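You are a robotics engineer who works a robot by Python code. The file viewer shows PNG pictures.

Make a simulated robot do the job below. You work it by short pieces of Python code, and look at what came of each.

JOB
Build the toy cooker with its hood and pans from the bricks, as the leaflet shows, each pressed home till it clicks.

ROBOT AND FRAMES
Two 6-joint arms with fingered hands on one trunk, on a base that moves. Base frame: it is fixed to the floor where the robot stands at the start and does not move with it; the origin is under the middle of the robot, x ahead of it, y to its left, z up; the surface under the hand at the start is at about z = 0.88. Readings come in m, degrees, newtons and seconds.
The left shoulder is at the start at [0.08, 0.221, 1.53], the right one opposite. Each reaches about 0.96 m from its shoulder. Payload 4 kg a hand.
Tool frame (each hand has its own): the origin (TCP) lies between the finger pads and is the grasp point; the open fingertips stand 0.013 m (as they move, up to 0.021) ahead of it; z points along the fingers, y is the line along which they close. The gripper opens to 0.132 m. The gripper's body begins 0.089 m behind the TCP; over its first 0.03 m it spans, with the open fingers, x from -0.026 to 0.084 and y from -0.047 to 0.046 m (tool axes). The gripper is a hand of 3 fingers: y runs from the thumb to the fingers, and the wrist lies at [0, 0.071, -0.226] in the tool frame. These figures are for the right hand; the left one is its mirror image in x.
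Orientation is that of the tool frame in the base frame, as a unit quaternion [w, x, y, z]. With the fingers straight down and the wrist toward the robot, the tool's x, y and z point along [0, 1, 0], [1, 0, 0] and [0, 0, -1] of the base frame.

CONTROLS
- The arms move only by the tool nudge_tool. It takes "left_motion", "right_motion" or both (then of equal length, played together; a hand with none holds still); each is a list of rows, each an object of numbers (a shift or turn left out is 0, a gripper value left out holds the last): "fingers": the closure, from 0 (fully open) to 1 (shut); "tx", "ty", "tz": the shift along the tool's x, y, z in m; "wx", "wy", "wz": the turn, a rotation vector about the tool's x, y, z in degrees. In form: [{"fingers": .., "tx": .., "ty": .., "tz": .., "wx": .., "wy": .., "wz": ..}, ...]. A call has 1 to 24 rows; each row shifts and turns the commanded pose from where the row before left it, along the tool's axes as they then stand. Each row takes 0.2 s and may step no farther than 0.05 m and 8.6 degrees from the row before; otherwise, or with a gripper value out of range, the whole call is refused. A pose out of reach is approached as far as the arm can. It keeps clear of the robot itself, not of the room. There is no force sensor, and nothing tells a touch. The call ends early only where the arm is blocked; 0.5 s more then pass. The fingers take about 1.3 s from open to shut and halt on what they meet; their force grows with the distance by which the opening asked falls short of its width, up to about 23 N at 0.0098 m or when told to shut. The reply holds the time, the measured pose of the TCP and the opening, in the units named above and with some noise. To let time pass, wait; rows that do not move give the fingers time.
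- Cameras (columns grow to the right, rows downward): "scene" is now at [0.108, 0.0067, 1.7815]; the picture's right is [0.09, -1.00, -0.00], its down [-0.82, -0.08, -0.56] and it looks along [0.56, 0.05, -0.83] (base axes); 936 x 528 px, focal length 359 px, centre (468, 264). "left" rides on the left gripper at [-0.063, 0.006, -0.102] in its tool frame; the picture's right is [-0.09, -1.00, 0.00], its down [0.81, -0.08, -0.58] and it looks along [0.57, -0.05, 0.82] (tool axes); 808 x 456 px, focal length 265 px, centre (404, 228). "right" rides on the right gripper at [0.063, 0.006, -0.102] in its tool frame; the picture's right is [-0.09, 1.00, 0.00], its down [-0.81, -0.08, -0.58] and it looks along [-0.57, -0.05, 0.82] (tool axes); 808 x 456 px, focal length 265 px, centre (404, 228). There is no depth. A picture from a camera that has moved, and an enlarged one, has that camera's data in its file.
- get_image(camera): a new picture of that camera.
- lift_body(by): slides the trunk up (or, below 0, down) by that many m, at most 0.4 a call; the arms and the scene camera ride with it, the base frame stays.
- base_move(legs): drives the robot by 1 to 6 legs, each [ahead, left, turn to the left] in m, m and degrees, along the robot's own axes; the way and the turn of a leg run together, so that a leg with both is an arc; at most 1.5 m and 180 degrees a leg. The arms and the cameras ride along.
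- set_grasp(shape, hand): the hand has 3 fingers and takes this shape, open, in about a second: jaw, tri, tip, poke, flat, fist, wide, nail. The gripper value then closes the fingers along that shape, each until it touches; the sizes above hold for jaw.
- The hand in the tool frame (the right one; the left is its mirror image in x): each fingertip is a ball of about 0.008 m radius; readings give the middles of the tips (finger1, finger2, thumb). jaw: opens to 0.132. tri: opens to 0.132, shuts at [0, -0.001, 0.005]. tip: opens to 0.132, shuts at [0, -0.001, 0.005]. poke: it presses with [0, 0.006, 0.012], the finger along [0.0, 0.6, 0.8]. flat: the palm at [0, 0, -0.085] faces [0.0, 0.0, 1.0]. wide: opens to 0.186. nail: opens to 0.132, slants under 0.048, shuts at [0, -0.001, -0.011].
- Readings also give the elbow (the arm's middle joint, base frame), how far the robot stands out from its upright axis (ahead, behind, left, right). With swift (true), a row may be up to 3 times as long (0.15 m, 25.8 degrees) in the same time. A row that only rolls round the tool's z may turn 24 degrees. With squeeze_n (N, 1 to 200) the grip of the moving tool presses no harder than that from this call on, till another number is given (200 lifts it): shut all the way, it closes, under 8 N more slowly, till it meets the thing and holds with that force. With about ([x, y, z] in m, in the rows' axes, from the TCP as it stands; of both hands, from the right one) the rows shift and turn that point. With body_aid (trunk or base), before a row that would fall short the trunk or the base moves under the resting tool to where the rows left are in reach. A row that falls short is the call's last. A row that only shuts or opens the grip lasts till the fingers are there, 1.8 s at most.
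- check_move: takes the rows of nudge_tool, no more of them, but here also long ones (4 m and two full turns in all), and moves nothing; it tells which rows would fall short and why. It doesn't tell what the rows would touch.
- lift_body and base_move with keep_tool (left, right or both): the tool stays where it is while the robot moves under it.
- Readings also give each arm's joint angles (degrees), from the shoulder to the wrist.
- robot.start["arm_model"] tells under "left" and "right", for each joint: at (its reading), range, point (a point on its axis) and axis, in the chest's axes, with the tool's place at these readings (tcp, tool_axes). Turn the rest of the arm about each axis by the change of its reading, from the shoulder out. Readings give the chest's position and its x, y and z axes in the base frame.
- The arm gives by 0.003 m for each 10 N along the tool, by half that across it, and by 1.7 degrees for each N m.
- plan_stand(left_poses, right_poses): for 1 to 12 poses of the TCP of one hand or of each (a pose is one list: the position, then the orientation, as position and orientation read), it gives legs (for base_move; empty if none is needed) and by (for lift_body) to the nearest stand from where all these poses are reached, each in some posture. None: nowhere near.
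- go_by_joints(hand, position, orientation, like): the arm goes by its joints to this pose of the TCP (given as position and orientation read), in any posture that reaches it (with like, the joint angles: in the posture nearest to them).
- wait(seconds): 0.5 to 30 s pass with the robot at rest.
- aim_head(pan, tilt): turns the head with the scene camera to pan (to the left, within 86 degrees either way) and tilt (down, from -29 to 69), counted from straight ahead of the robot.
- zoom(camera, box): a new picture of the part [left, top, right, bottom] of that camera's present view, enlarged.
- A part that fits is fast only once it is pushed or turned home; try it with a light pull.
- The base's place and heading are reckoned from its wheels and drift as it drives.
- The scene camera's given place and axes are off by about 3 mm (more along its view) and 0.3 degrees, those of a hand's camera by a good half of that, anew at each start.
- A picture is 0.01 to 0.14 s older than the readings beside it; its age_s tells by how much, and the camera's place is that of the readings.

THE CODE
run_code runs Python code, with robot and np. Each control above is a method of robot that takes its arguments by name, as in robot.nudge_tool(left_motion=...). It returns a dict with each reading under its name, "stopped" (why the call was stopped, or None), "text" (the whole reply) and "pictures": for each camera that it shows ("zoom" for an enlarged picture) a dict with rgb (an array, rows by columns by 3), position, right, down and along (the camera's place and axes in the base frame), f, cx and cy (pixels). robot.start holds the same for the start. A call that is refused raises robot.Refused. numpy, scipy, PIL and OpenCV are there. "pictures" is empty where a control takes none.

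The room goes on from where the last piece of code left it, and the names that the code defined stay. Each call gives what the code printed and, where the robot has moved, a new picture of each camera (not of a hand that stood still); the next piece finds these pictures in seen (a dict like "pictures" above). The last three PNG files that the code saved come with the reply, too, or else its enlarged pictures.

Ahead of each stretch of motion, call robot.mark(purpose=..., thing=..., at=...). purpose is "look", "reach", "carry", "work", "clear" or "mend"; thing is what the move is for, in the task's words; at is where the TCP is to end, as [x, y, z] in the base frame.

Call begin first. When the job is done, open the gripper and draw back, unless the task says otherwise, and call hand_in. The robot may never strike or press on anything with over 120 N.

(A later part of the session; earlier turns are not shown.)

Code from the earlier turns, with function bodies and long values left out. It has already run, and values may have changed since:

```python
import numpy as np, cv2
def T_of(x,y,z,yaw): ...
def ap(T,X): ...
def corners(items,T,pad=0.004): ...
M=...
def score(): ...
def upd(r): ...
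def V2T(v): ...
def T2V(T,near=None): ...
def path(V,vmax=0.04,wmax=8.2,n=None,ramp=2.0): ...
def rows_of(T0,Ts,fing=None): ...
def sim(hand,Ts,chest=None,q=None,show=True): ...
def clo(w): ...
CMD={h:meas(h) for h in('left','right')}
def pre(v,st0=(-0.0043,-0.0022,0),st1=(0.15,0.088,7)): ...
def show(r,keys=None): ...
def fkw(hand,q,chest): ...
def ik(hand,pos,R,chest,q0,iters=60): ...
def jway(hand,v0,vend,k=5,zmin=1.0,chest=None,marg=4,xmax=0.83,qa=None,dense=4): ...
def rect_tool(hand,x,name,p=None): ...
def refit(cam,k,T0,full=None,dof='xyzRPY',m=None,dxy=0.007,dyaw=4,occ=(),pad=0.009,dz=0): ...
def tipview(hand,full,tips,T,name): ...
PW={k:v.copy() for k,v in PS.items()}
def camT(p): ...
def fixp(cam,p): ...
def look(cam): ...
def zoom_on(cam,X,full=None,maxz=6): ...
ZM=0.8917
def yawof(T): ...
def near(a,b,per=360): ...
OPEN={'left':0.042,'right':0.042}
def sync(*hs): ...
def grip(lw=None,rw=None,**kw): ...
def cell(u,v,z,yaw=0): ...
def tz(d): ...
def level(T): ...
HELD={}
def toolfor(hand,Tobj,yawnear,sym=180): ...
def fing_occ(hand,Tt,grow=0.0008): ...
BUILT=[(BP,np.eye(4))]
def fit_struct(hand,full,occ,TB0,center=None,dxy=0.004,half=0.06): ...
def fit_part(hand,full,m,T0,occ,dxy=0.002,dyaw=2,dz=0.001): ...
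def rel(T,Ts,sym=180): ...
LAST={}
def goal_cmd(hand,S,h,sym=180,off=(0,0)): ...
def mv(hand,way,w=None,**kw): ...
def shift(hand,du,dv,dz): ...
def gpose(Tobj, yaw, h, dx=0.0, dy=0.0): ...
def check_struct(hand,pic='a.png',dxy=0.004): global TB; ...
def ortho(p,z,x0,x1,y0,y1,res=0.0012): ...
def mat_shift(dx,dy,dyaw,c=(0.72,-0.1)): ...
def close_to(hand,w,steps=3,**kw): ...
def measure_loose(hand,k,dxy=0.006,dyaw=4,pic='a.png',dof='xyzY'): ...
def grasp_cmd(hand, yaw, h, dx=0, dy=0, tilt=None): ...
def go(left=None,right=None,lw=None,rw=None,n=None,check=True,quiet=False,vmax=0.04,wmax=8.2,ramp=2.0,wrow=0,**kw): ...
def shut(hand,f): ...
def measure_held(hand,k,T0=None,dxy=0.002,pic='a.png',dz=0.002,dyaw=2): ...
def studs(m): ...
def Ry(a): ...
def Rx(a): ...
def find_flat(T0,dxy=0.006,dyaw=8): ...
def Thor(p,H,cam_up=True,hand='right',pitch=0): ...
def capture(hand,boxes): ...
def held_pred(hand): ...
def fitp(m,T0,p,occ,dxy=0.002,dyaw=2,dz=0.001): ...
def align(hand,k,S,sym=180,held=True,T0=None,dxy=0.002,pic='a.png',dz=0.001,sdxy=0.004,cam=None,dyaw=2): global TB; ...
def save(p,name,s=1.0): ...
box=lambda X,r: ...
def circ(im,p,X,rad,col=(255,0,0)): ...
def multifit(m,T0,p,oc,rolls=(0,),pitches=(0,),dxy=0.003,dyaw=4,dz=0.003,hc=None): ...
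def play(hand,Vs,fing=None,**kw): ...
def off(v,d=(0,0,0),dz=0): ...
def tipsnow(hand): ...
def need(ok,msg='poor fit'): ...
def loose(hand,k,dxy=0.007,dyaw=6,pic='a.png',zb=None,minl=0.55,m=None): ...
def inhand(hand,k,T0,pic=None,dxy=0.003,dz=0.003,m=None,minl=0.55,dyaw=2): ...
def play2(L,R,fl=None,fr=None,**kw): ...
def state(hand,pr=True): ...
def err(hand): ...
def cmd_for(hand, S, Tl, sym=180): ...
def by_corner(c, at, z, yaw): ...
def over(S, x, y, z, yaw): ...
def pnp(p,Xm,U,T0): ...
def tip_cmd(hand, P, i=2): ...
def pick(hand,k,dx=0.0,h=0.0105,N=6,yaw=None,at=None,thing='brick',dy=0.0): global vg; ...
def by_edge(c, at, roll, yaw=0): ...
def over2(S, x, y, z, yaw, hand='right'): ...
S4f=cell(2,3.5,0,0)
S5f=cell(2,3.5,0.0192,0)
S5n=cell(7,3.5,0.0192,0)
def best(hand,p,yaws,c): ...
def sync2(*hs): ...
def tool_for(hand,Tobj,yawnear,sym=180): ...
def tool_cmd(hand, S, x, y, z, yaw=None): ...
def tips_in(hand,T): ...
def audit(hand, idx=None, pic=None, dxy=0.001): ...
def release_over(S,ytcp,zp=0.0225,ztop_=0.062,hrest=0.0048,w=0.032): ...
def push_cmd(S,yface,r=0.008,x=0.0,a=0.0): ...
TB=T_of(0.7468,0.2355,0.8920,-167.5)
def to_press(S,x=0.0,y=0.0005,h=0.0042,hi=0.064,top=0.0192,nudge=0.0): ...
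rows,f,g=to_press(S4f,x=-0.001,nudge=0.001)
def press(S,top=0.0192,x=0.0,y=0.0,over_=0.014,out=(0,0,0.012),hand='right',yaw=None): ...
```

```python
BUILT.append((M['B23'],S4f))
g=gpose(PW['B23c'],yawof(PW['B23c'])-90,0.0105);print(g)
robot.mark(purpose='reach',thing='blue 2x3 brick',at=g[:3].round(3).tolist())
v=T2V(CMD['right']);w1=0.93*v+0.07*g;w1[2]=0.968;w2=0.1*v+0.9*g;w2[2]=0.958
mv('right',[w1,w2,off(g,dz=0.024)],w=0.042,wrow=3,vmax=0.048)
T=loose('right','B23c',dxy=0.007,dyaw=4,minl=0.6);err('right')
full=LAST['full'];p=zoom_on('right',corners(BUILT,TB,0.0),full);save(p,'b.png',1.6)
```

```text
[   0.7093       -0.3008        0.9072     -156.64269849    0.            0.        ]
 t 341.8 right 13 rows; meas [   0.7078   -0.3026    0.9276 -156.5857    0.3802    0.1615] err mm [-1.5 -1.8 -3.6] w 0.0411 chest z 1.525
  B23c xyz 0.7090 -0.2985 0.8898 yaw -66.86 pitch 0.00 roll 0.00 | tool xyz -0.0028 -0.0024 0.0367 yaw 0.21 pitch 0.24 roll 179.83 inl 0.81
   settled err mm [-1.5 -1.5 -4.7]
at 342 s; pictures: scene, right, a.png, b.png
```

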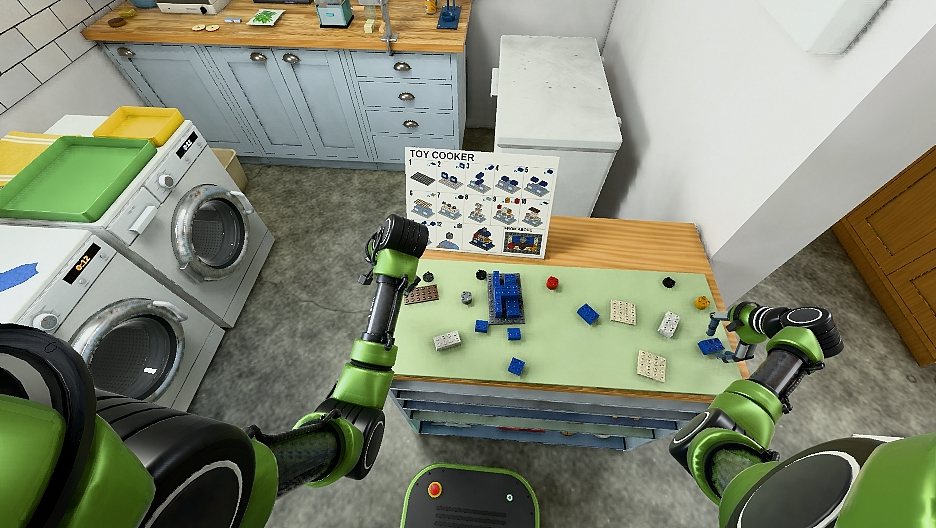

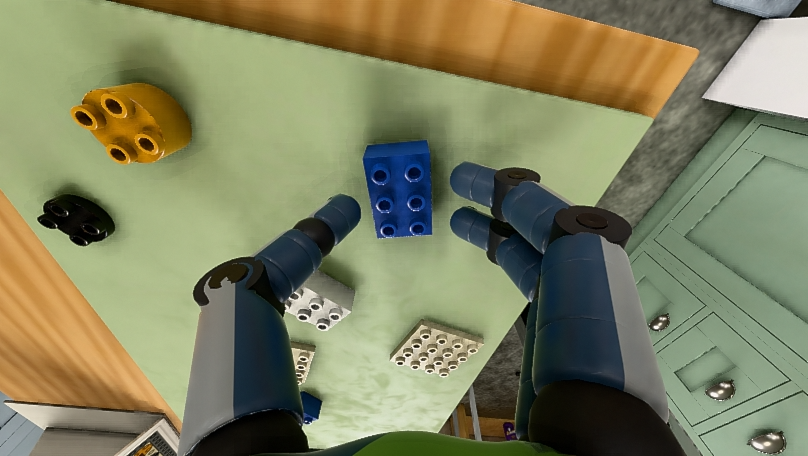

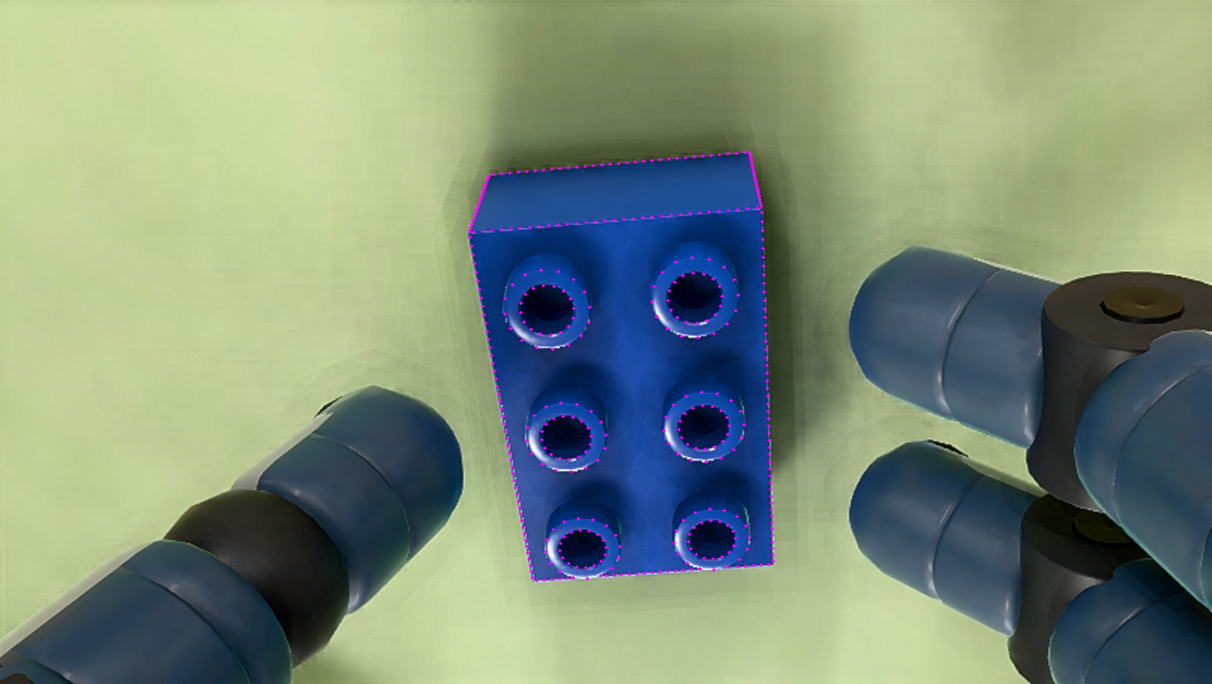

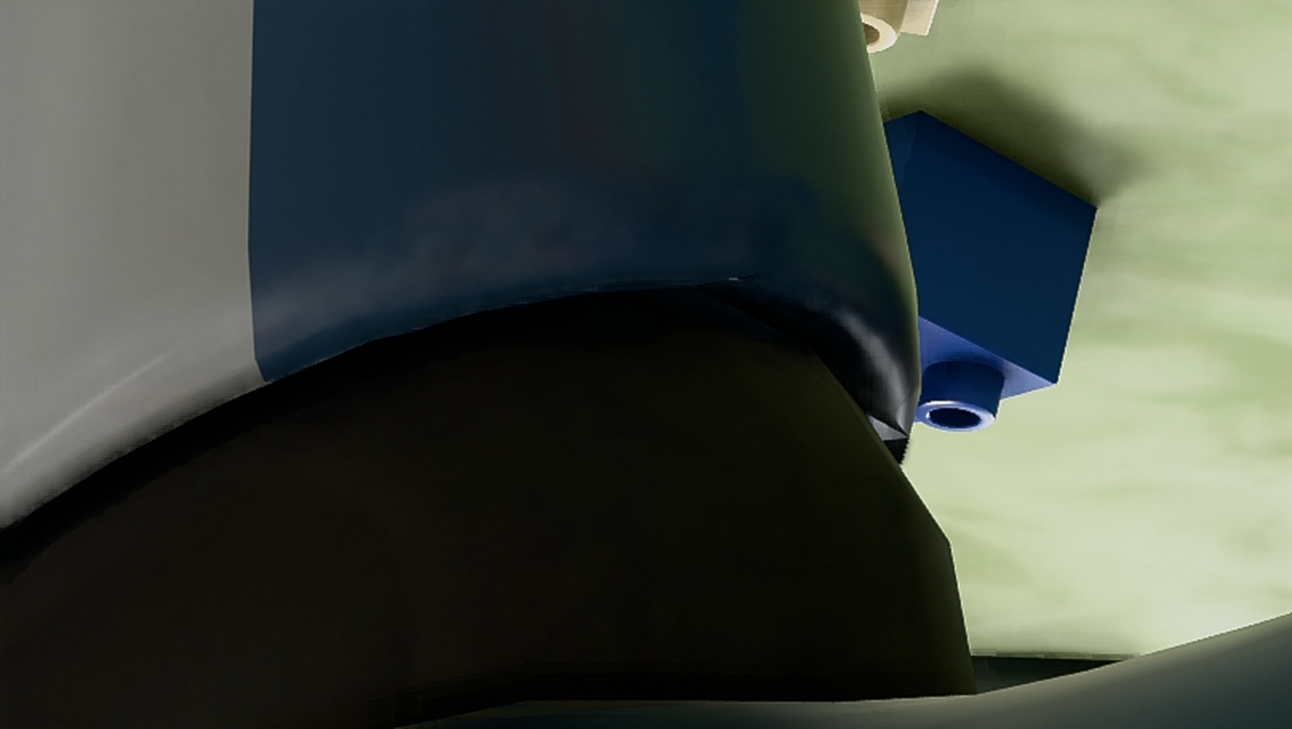

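```python
def tilt_pose(x,y,z,tau,yaw=0): return T_of(x,0.0158+y,z,yaw)@Rx(-tau)@T_of(0,-0.0158,0,0)
T=pick('right','B23c',thing='blue 2x3 brick',at=toolfor('right',TB@S5f@T_of(0,0,0.0045,0),-80)[:3].round(3).tolist())
need(T[2,3]>ZM+0.002 and HELD['right'][2,3]<0.021,'not held')
g=toolfor('right',TB@S5f@tilt_pose(-0.006,0.005,0.014,10),-78);print(g)
v=T2V(CMD['right']);w1=0.95*v+0.05*g;w1[2]=v[2]+0.035;w2=0.12*v+0.88*g;w2[2]=0.962;w2[0]+=0.008
mv('right',[w1,w2,g],vmax=0.048)
align('right','B23c',S5f,sdxy=0.004);err('right')
```

```text
t 342.8 err mm [-0.9 -2.3 -1.4] w 0.0411 None
 t 344.0 w 0.021 tips [[0.0123, 0.0207, 0.0054], [-0.0125, 0.021, 0.006], [0.0002, -0.0174, 0.0048]] gap 0.0212 None
 world xyz 0.7078 -0.2984 0.8914 yaw -65.50 pitch 0.24 roll -0.28 | tool xyz -0.0012 0.0018 0.0169 yaw -1.13 pitch -0.42 roll 179.82 inl 0.80 [[12.3, 20.7, 5.4], [-12.5, 21.0, 6.0], [0.2, -17.4, 4.8]]
   settled err mm [-0.4 -1.6 -1.7]
 t 345.0 err mm [-0.  -2.8 -4.5] w 0.0196 None
 world xyz 0.7085 -0.2979 0.8976 yaw -65.77 pitch 0.33 roll 0.40 | tool xyz -0.0012 0.0013 0.0172 yaw -0.88 pitch -0.43 roll -179.58 inl 0.80 [[11.4, 20.4, 6.5], [-12.4, 20.3, 5.5], [0.2, -17.4, 4.8]]
   settled err mm [-0.2 -1.3 -4.2]
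[  0.79770112   0.22365596   0.95097532 -78.33400166   9.39360538   1.72518119]
 t 348.7 right 13 rows; meas [  0.8001   0.2237   0.9503 -78.1325   9.7187   1.9329] err mm [ 2.4  0.  -0.7] w 0.0196 chest z 1.5262
 in-hand change [ 0.23 -0.    0.   -0.18  0.08 -0.02]
 struct xyz 0.7466 0.2359 0.8925 yaw -167.50 pitch -0.01 roll 0.06 inl 0.79 n 1887 | part inl 0.86 n 282
 part vs slot: mm [-8.29  6.2  16.2 ] deg [-10.26  -0.09  -0.02] | tool [  0.7998   0.2233   0.9507 -78.432    9.8133   1.7499]
   settled err mm [ 2.1 -0.4 -0.3]
at 349 s; pictures: scene, right, b.png, a.png
```

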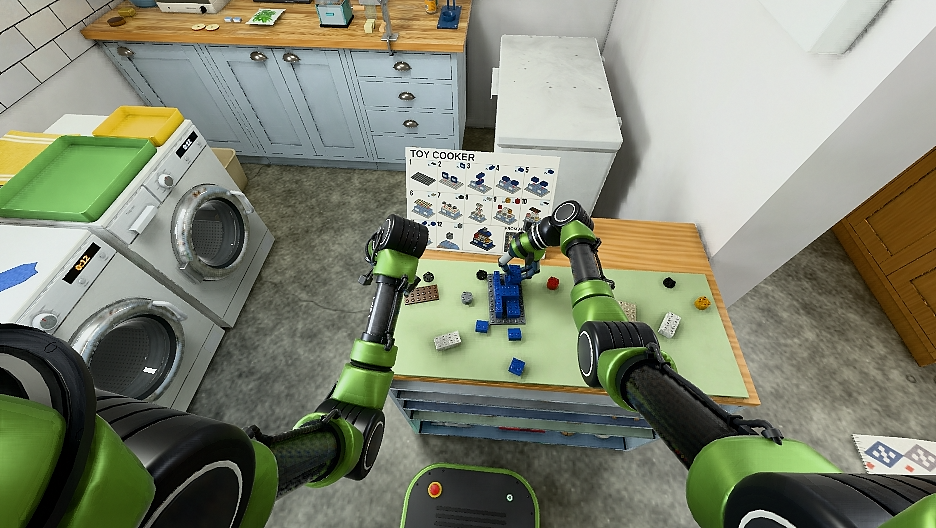

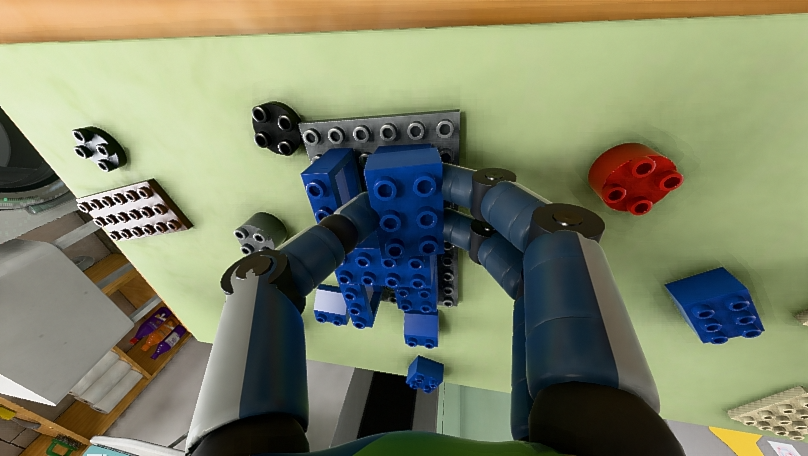

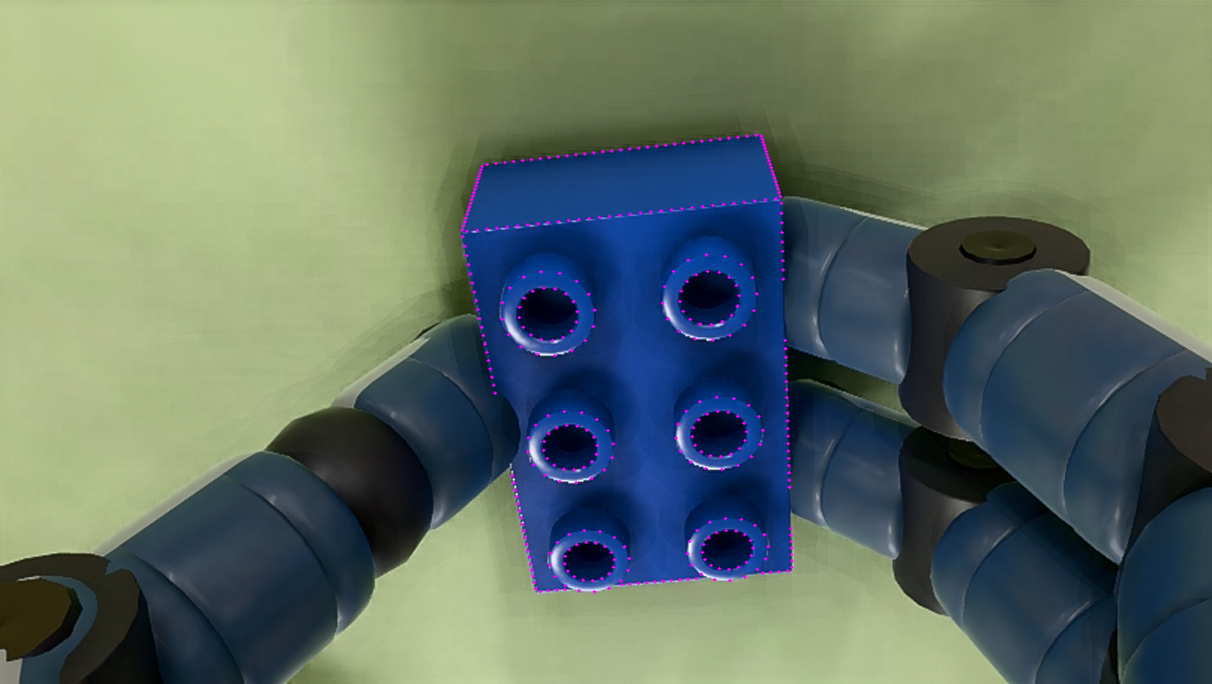

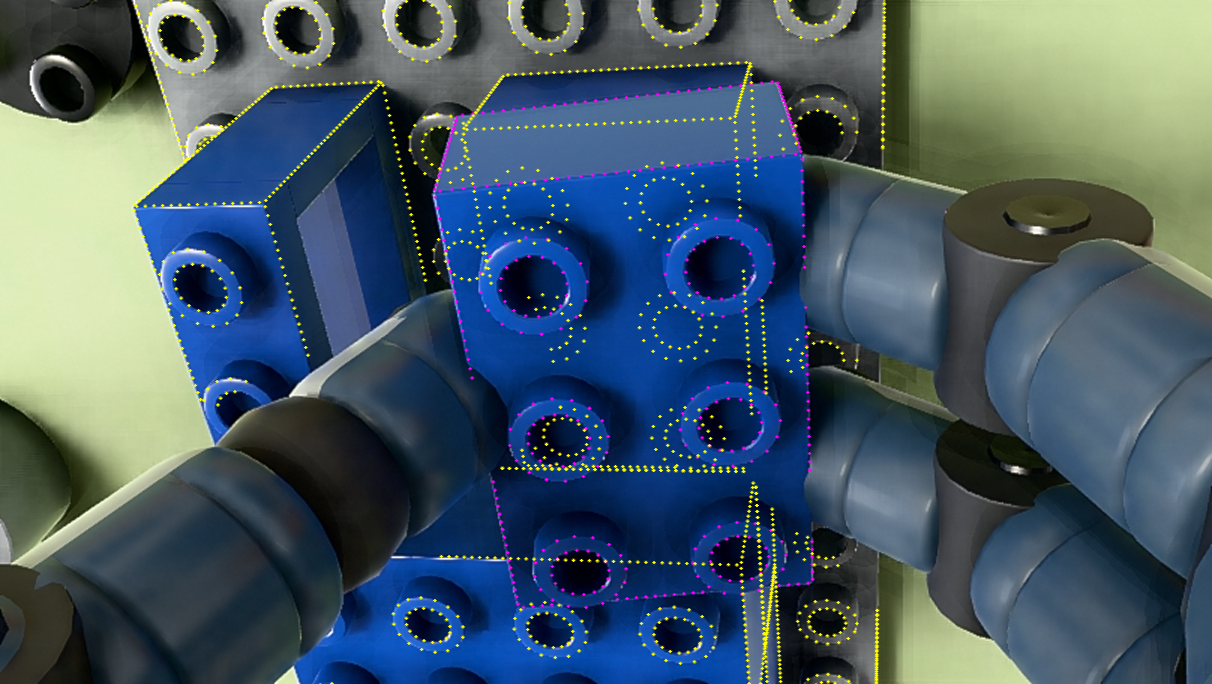

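```python
def rear_edge(S):
    D=np.linalg.inv(TB@S)@LAST['T'];k=round(yawof(D)/180);D=D@T_of(0,0,0,-180*k);print('   rear edge mm',(ap(D,np.array([[0,0.0158,0]]))[0]*1000-[0,15.8,0]).round(2))
P=[tilt_pose(-0.0025,0.0015,0.0085,11.5),tilt_pose(0.0,0.0003,0.006,12)]
play('right',[cmd_for('right',S5f,p_) for p_ in P])
align('right','B23c',S5f);err('right');rear_edge(S5f);print((tips_in('right',TB@S5f)*1000).round(1))
```

```text
t 349.6 err mm [ 1.9 -3.  -0.1] w 0.0196 None
 in-hand change [ 0.17  0.17  0.08  0.41 -0.26 -0.02]
 struct xyz 0.7471 0.2361 0.8929 yaw -167.46 pitch -0.05 roll 0.08 inl 0.81 n 1905 | part inl 0.92 n 283
 part vs slot: mm [0.45 1.2  9.54] deg [-12.19   0.05  -0.04] | tool [  0.7908   0.2259   0.9442 -78.3647  11.252    2.234 ]
   settled err mm [ 2.3 -0.9  0.2]
   rear edge mm [0.46 0.84 6.2 ]
[[-11.4  22.4  16.1]
 [ 12.4  22.1  17.1]
 [ -0.8 -14.5  25.3]]
at 350 s; pictures: scene, right, a.png
```

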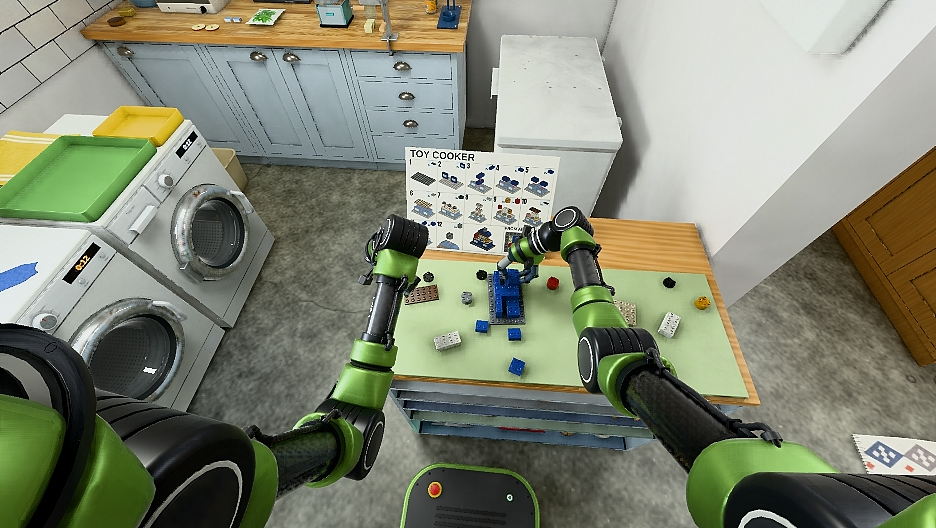

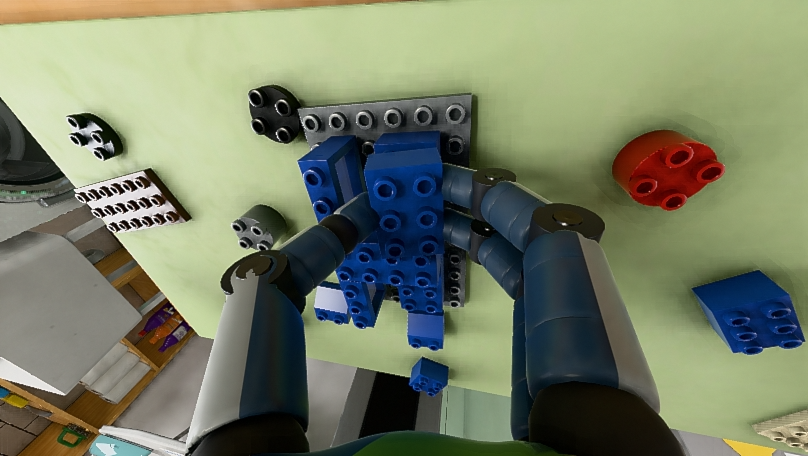

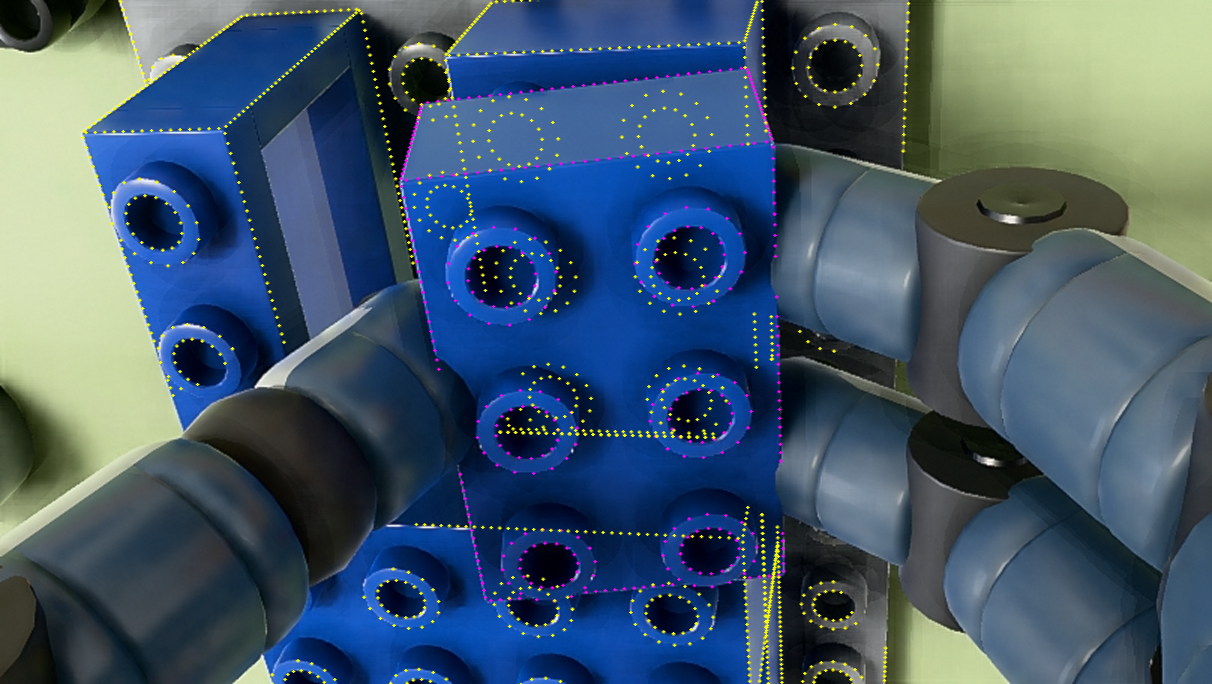

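```python
def settle_tilted(S,x=0.0002,tau=12,zr=0.0028):
    bk=level(TB)[:3,1];a=cmd_for('right',S,tilt_pose(x,0.0004,zr,tau));b=off(a,bk*(HELD['right'][1,3]-0.0003))
    g=tool_cmd('right',S,0,0.0005,0.0192+0.00445+0.0125+0.0042)
    hi=off(g,dz=0.008);m1=0.75*b+0.25*hi;m1[2]=b[2]+0.012;m2=0.35*b+0.65*hi;m2[2]=hi[2]+0.001
    rows=[0.5*(a+T2V(CMD['right'])),a,a,0.5*(a+b),b,b,m1,m2,hi,hi];f=[None]*len(rows);f[3]=clo(0.035);f[8]=clo(0.003)
    play('right',rows,fing=f,squeeze_n=200);grip(rw=0.003)
settle_tilted(S5f)
align('right','B23c',S5f,held=False,T0=TB@S5f@T_of(0,0.000,0.0038,0),dxy=0.004,dz=0.002);err('right');print((tips_in('right',TB@S5f)*1000).round(1))
```

```text
t 353.0 err mm [ 0.4 -2.4  0.3] w 0.0114 None
 t 354.0 right w 0.002 tips [[0.0118, 0.0092, 0.0043], [-0.0121, 0.0087, 0.0043], [-0.0004, -0.0078, 0.0024]] pos [0.7878, 0.2275, 0.9659] None
 struct xyz 0.7451 0.2354 0.8929 yaw -167.71 pitch 0.05 roll 0.08 inl 0.78 n 1999 | part inl 0.93 n 138
 part vs slot: mm [-0.1   0.08  5.56] deg [-7.9  -0.36 -0.11] | tool [  0.787    0.2278   0.965  -77.475    0.0181  -0.2536]
   settled err mm [-0.5 -1.9 -0.8]
[[-11.2   9.5  43. ]
 [ 12.7   9.1  42.9]
 [  1.1  -7.4  44.9]]
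at 354 s; pictures: scene, right, a.png
```

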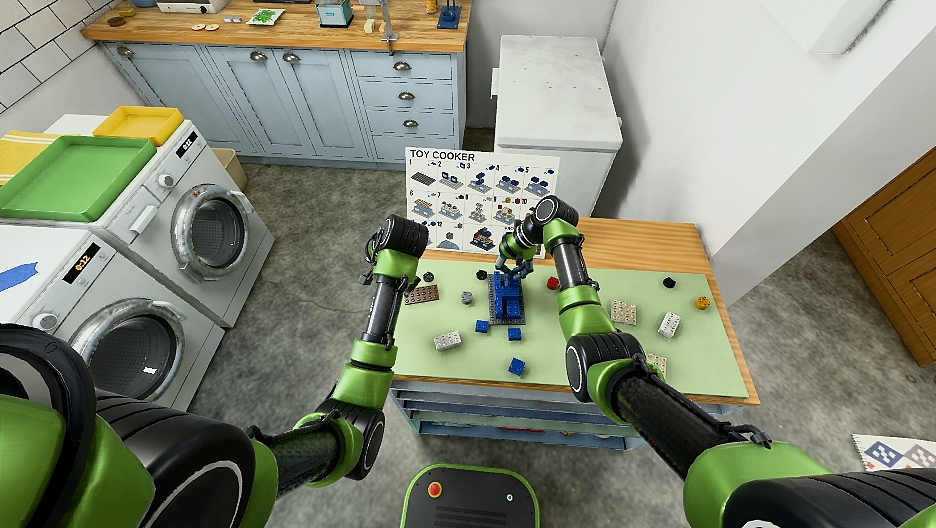

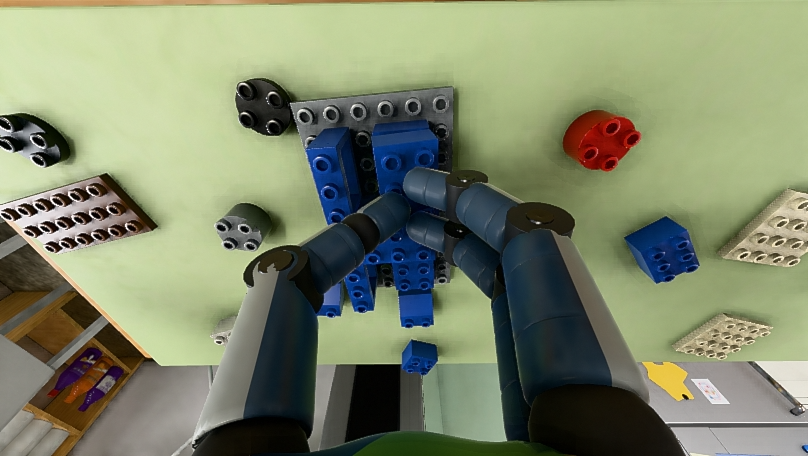

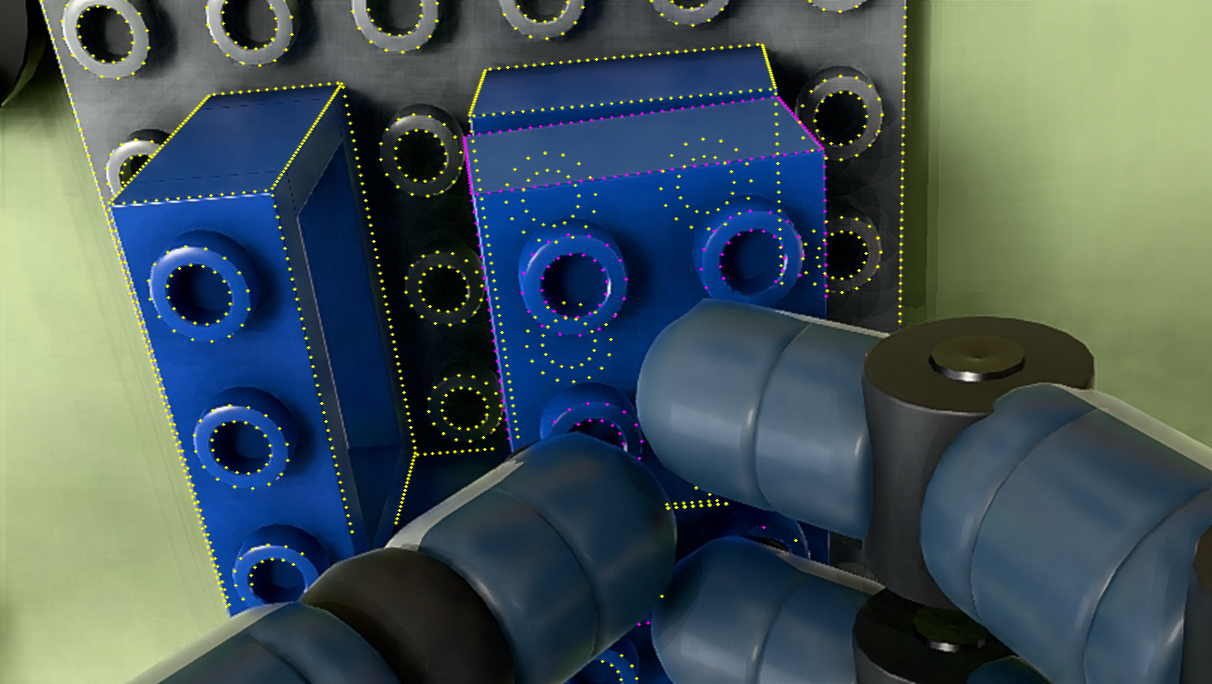

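```python
def press_tilted(S,over_=0.017):
    bk=level(TB)[:3,1];g0=tool_cmd('right',S,0,-0.0003,0.0192+0.00445+0.0125)
    robot.mark(purpose='work',thing='blue 2x3 brick',at=g0[:3].round(3).tolist())
    play('right',[off(g0,bk*0.002,dz=0.008),off(g0,bk*0.0008,dz=0.004),off(g0,dz=0.001),off(g0,dz=-0.005),off(g0,dz=-0.012),off(g0,dz=-over_),off(g0,dz=-over_),off(g0,dz=-0.004),off(g0,dz=0.014)])
press_tilted(S5f)
align('right','B23c',S5f,held=False,T0=TB@S5f@T_of(0,0.000,0.0005,0),dxy=0.002,dz=0.003);err('right');print((tips_in('right',TB@S5f)*1000).round(1))
```

```text
t 356.6 err mm [-1.  -3.2  1. ] w 0.0024 None
 struct xyz 0.7472 0.2313 0.8921 yaw -169.66 pitch -0.03 roll 0.08 inl 0.80 n 1974 | part inl 0.35 n 182
 part vs slot: mm [ 0.07 -0.53  0.64] deg [ 7.18 -0.76  1.83] | tool [  0.7873   0.2277   0.9684 -77.4111   0.0302  -0.2326]
   settled err mm [-0.7 -2.8 -0.2]
[[-10.9   3.6  47.2]
 [ 13.2   4.1  46.4]
 [  1.2 -15.6  47.3]]
at 357 s; pictures: scene, right, a.png
```

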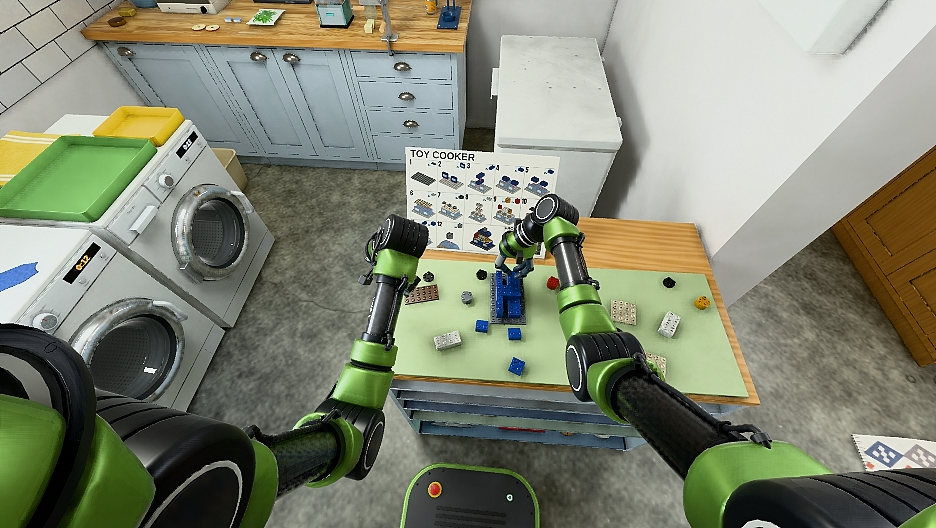

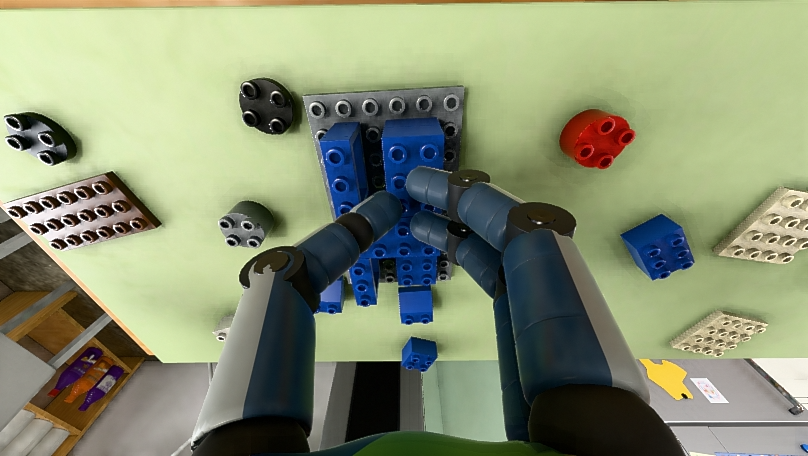

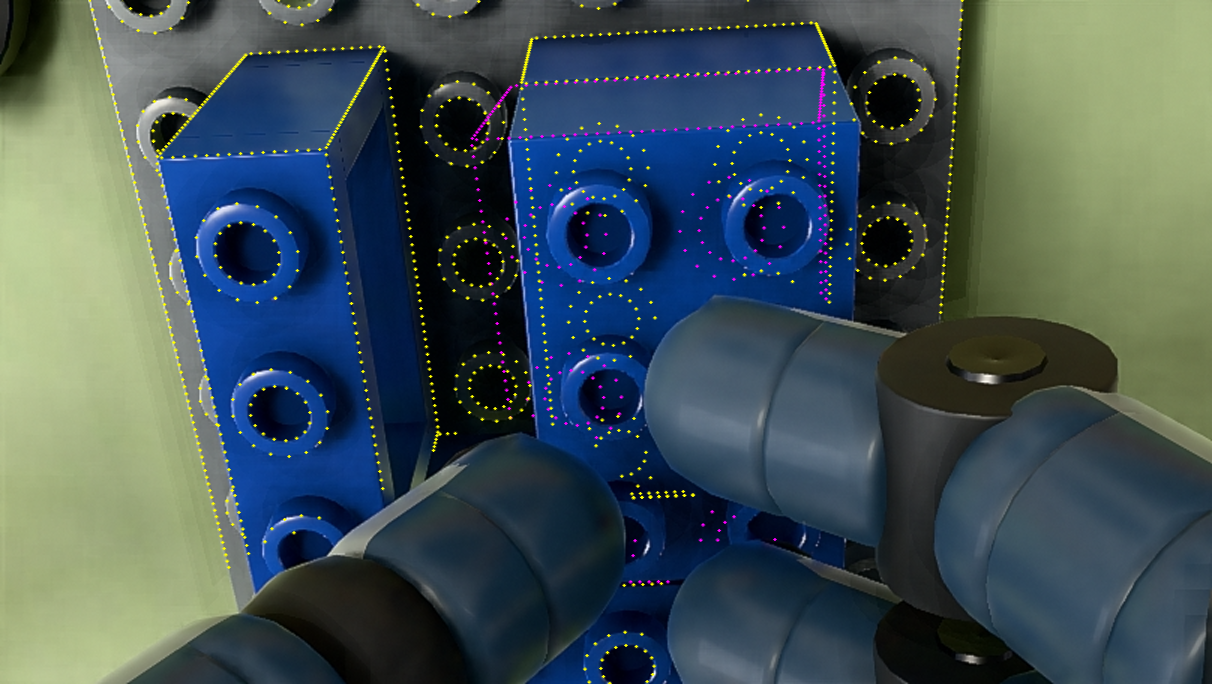

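```python
def seated(k,S,hand='right',h=0.0003,dxy=0.006,sym=180,pic='a.png',dz=0.002):
    check_struct(hand,pic=None,dxy=dxy)
    align(hand,k,S,sym=sym,held=False,T0=TB@S@tz(h),dxy=0.001,dz=dz,sdxy=0.001,pic=pic)
seated('B23c',S5f)
```

```text
struct xyz 0.7472 0.2313 0.8921 yaw -169.66 pitch -0.04 roll 0.04 inl 0.73 n 1507
 struct xyz 0.7472 0.2313 0.8921 yaw -169.66 pitch -0.03 roll 0.06 inl 0.81 n 2054 | part inl 0.94 n 177
 part vs slot: mm [-0.19 -0.04  0.3 ] deg [-0.05  0.06 -0.13] | tool [  0.7873   0.2277   0.9684 -77.4111   0.0302  -0.2326]
at 357 s; pictures: a.png
```

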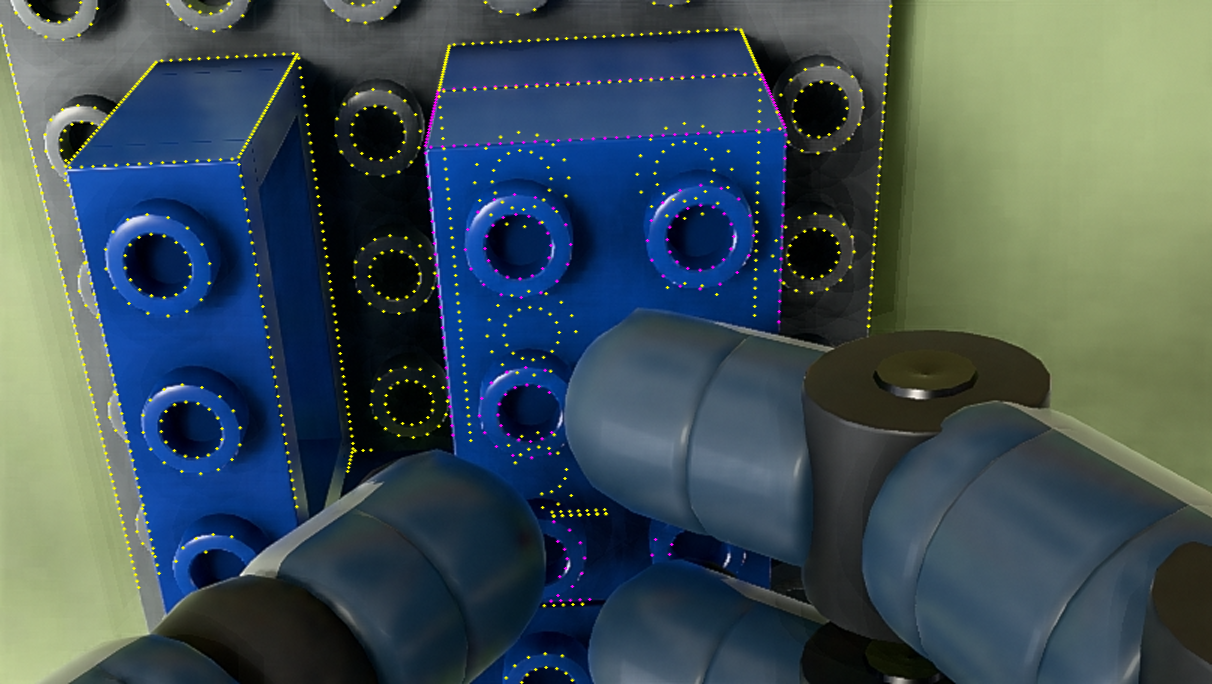

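```python
BUILT.append((M['B23'],S5f))
g=gpose(PW['B23b'],-43,0.0105);print(g)
robot.mark(purpose='reach',thing='blue 2x3 brick',at=g[:3].round(3).tolist())
r=upd(robot.lift_body(by=0.035));print(r['clock'],r['stopped'],r['chest position']);sync2()
v=T2V(CMD['right']);w2=0.15*v+0.85*g;w2[2]=0.953;w2[3]=-56
mv('right',[w2,off(g,dz=0.022)],w=0.043,wrow=0,vmax=0.045)
T=loose('right','B23b',dxy=0.006,dyaw=4,minl=0.6);err('right')
```

```text
[  0.73711633   0.00981797   0.9072     -43.           0.           0.        ]
357.7 None [0.1506, 0.2197, 1.5613]
 t 359.6 right 7 rows; meas [  0.7373   0.0082   0.9298 -43.076    0.4206   0.1826] err mm [ 0.2 -1.6  0.6] w 0.0428 chest z 1.5602
  B23b xyz 0.7383 0.0091 0.8921 yaw 49.34 pitch 0.00 roll 0.00 | tool xyz 0.0022 0.0006 0.0382 yaw -2.62 pitch -0.15 roll 179.43 inl 0.80
   settled err mm [-0.5 -2.2  1.1]
at 360 s; pictures: scene, right, left, a.png
```

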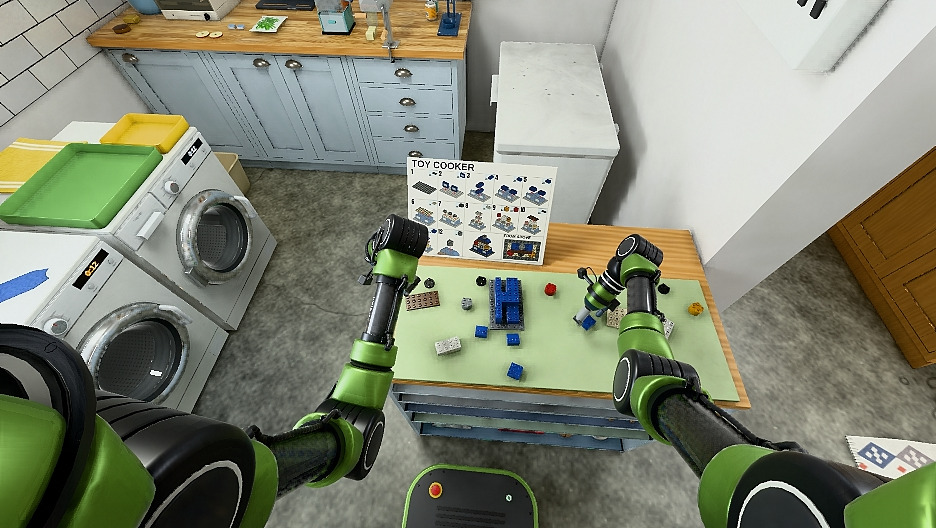

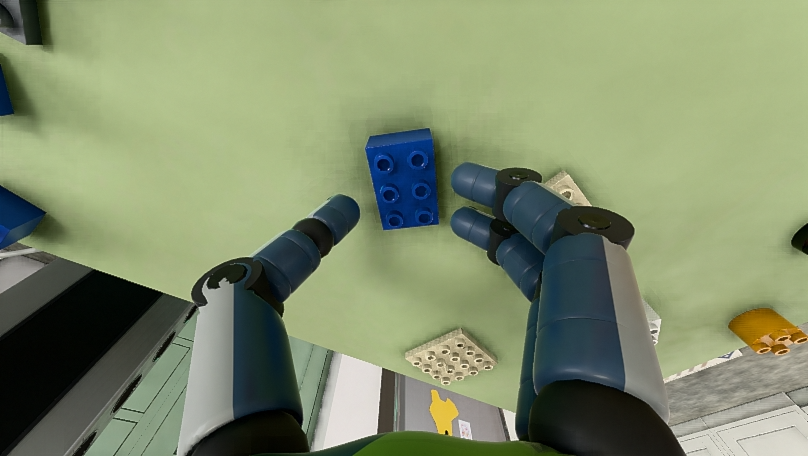

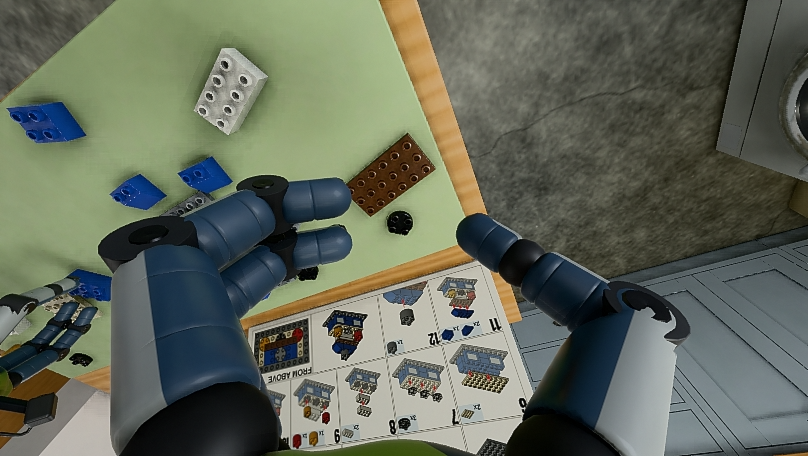

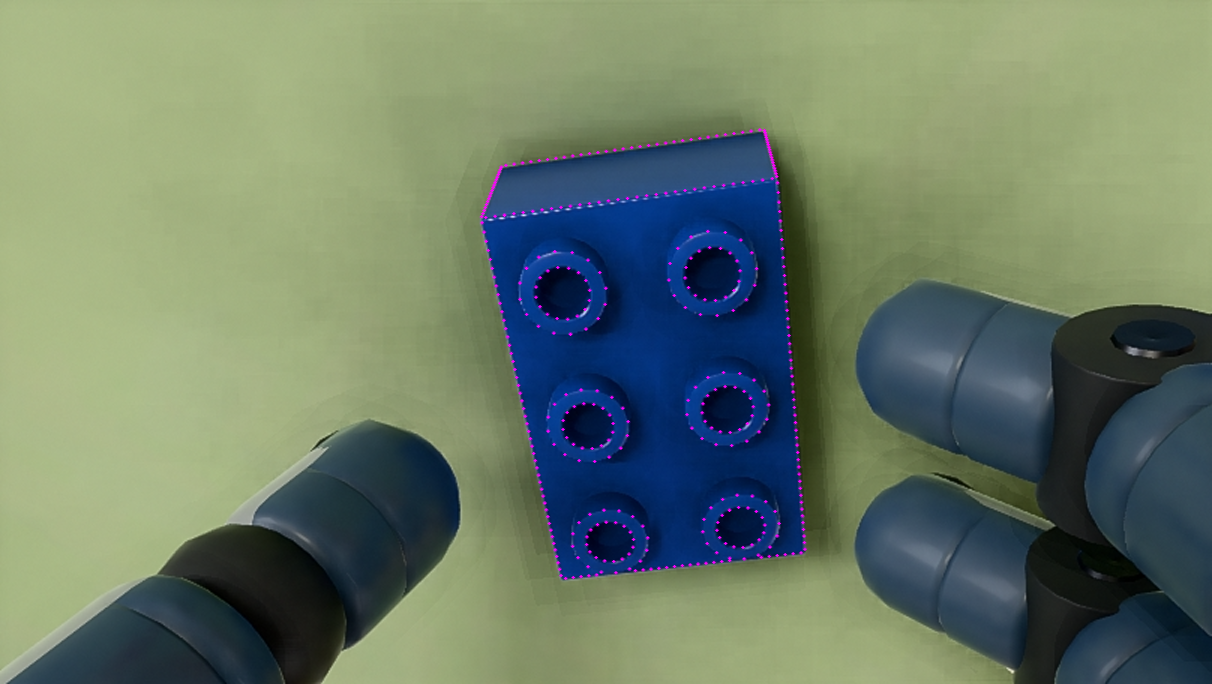

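```python
T=pick('right','B23b',yaw=-42,thing='blue 2x3 brick',at=toolfor('right',TB@S5n@T_of(0,0,0.0045,0),-80)[:3].round(3).tolist())
need(T[2,3]>ZM+0.002 and HELD['right'][2,3]<0.021,'not held')
g=toolfor('right',TB@S5n@tilt_pose(0.006,0.005,0.013,11),-78);print(g)
v=T2V(CMD['right']);w1=0.8*v+0.2*g;w1[2]=v[2]+0.028;w2=0.2*v+0.8*g;w2[2]=0.958;w2[0]-=0.008
mv('right',[w1,w2,g],vmax=0.04)
align('right','B23b',S5n,sdxy=0.004);err('right');rear_edge(S5n)
```

```text
t 361.0 err mm [ 1.3 -1.3  1.5] w 0.0428 None
 t 362.2 w 0.0285 tips [[0.0118, 0.0236, 0.005], [-0.0118, 0.0223, 0.0052], [0.0, -0.0221, 0.0043]] gap 0.0280 None
 world xyz 0.7370 0.0095 0.8910 yaw 47.92 pitch 0.09 roll 1.21 | tool xyz -0.0015 0.0005 0.0158 yaw -0.13 pitch -0.05 roll -178.36 inl 0.82 [[11.8, 23.6, 5.0], [-11.8, 22.3, 5.2], [0.0, -22.1, 4.3]]
   settled err mm [-1.4 -0.1  0.3]
 t 363.1 err mm [-1.  -0.3  0. ] w 0.0286 None
 world xyz 0.7368 0.0095 0.8998 yaw 47.97 pitch 0.05 roll 1.11 | tool xyz -0.0015 0.0005 0.0158 yaw -0.13 pitch 0.04 roll -178.50 inl 0.85 [[11.8, 23.6, 5.0], [-11.8, 22.3, 5.2], [0.0, -22.1, 4.3]]
   settled err mm [-1.5 -0.1  0.1]
[  0.70768125   0.20031676   0.94863458 -79.78233839   9.27466092   1.75783229]
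 t 365.2 right 7 rows; meas [  0.7059   0.1999   0.9514 -79.9858   9.4765   2.2117] err mm [-1.8 -0.4  2.8] w 0.0285 chest z 1.561
 in-hand change [ 0.52 -0.07  0.37 -0.14 -0.49 -0.03]
 struct xyz 0.7472 0.2303 0.8924 yaw -169.70 pitch -0.01 roll 0.12 inl 0.76 n 1785 | part inl 0.87 n 295
 part vs slot: mm [ 7.12  6.17 18.16] deg [-11.25   0.13  -0.25] | tool [  0.7063   0.1983   0.9507 -79.995    9.543    2.1237]
   settled err mm [-1.4 -2.   2. ]
   rear edge mm [ 7.18  5.86 15.08]
at 365 s; pictures: scene, right, b.png, a.png
```

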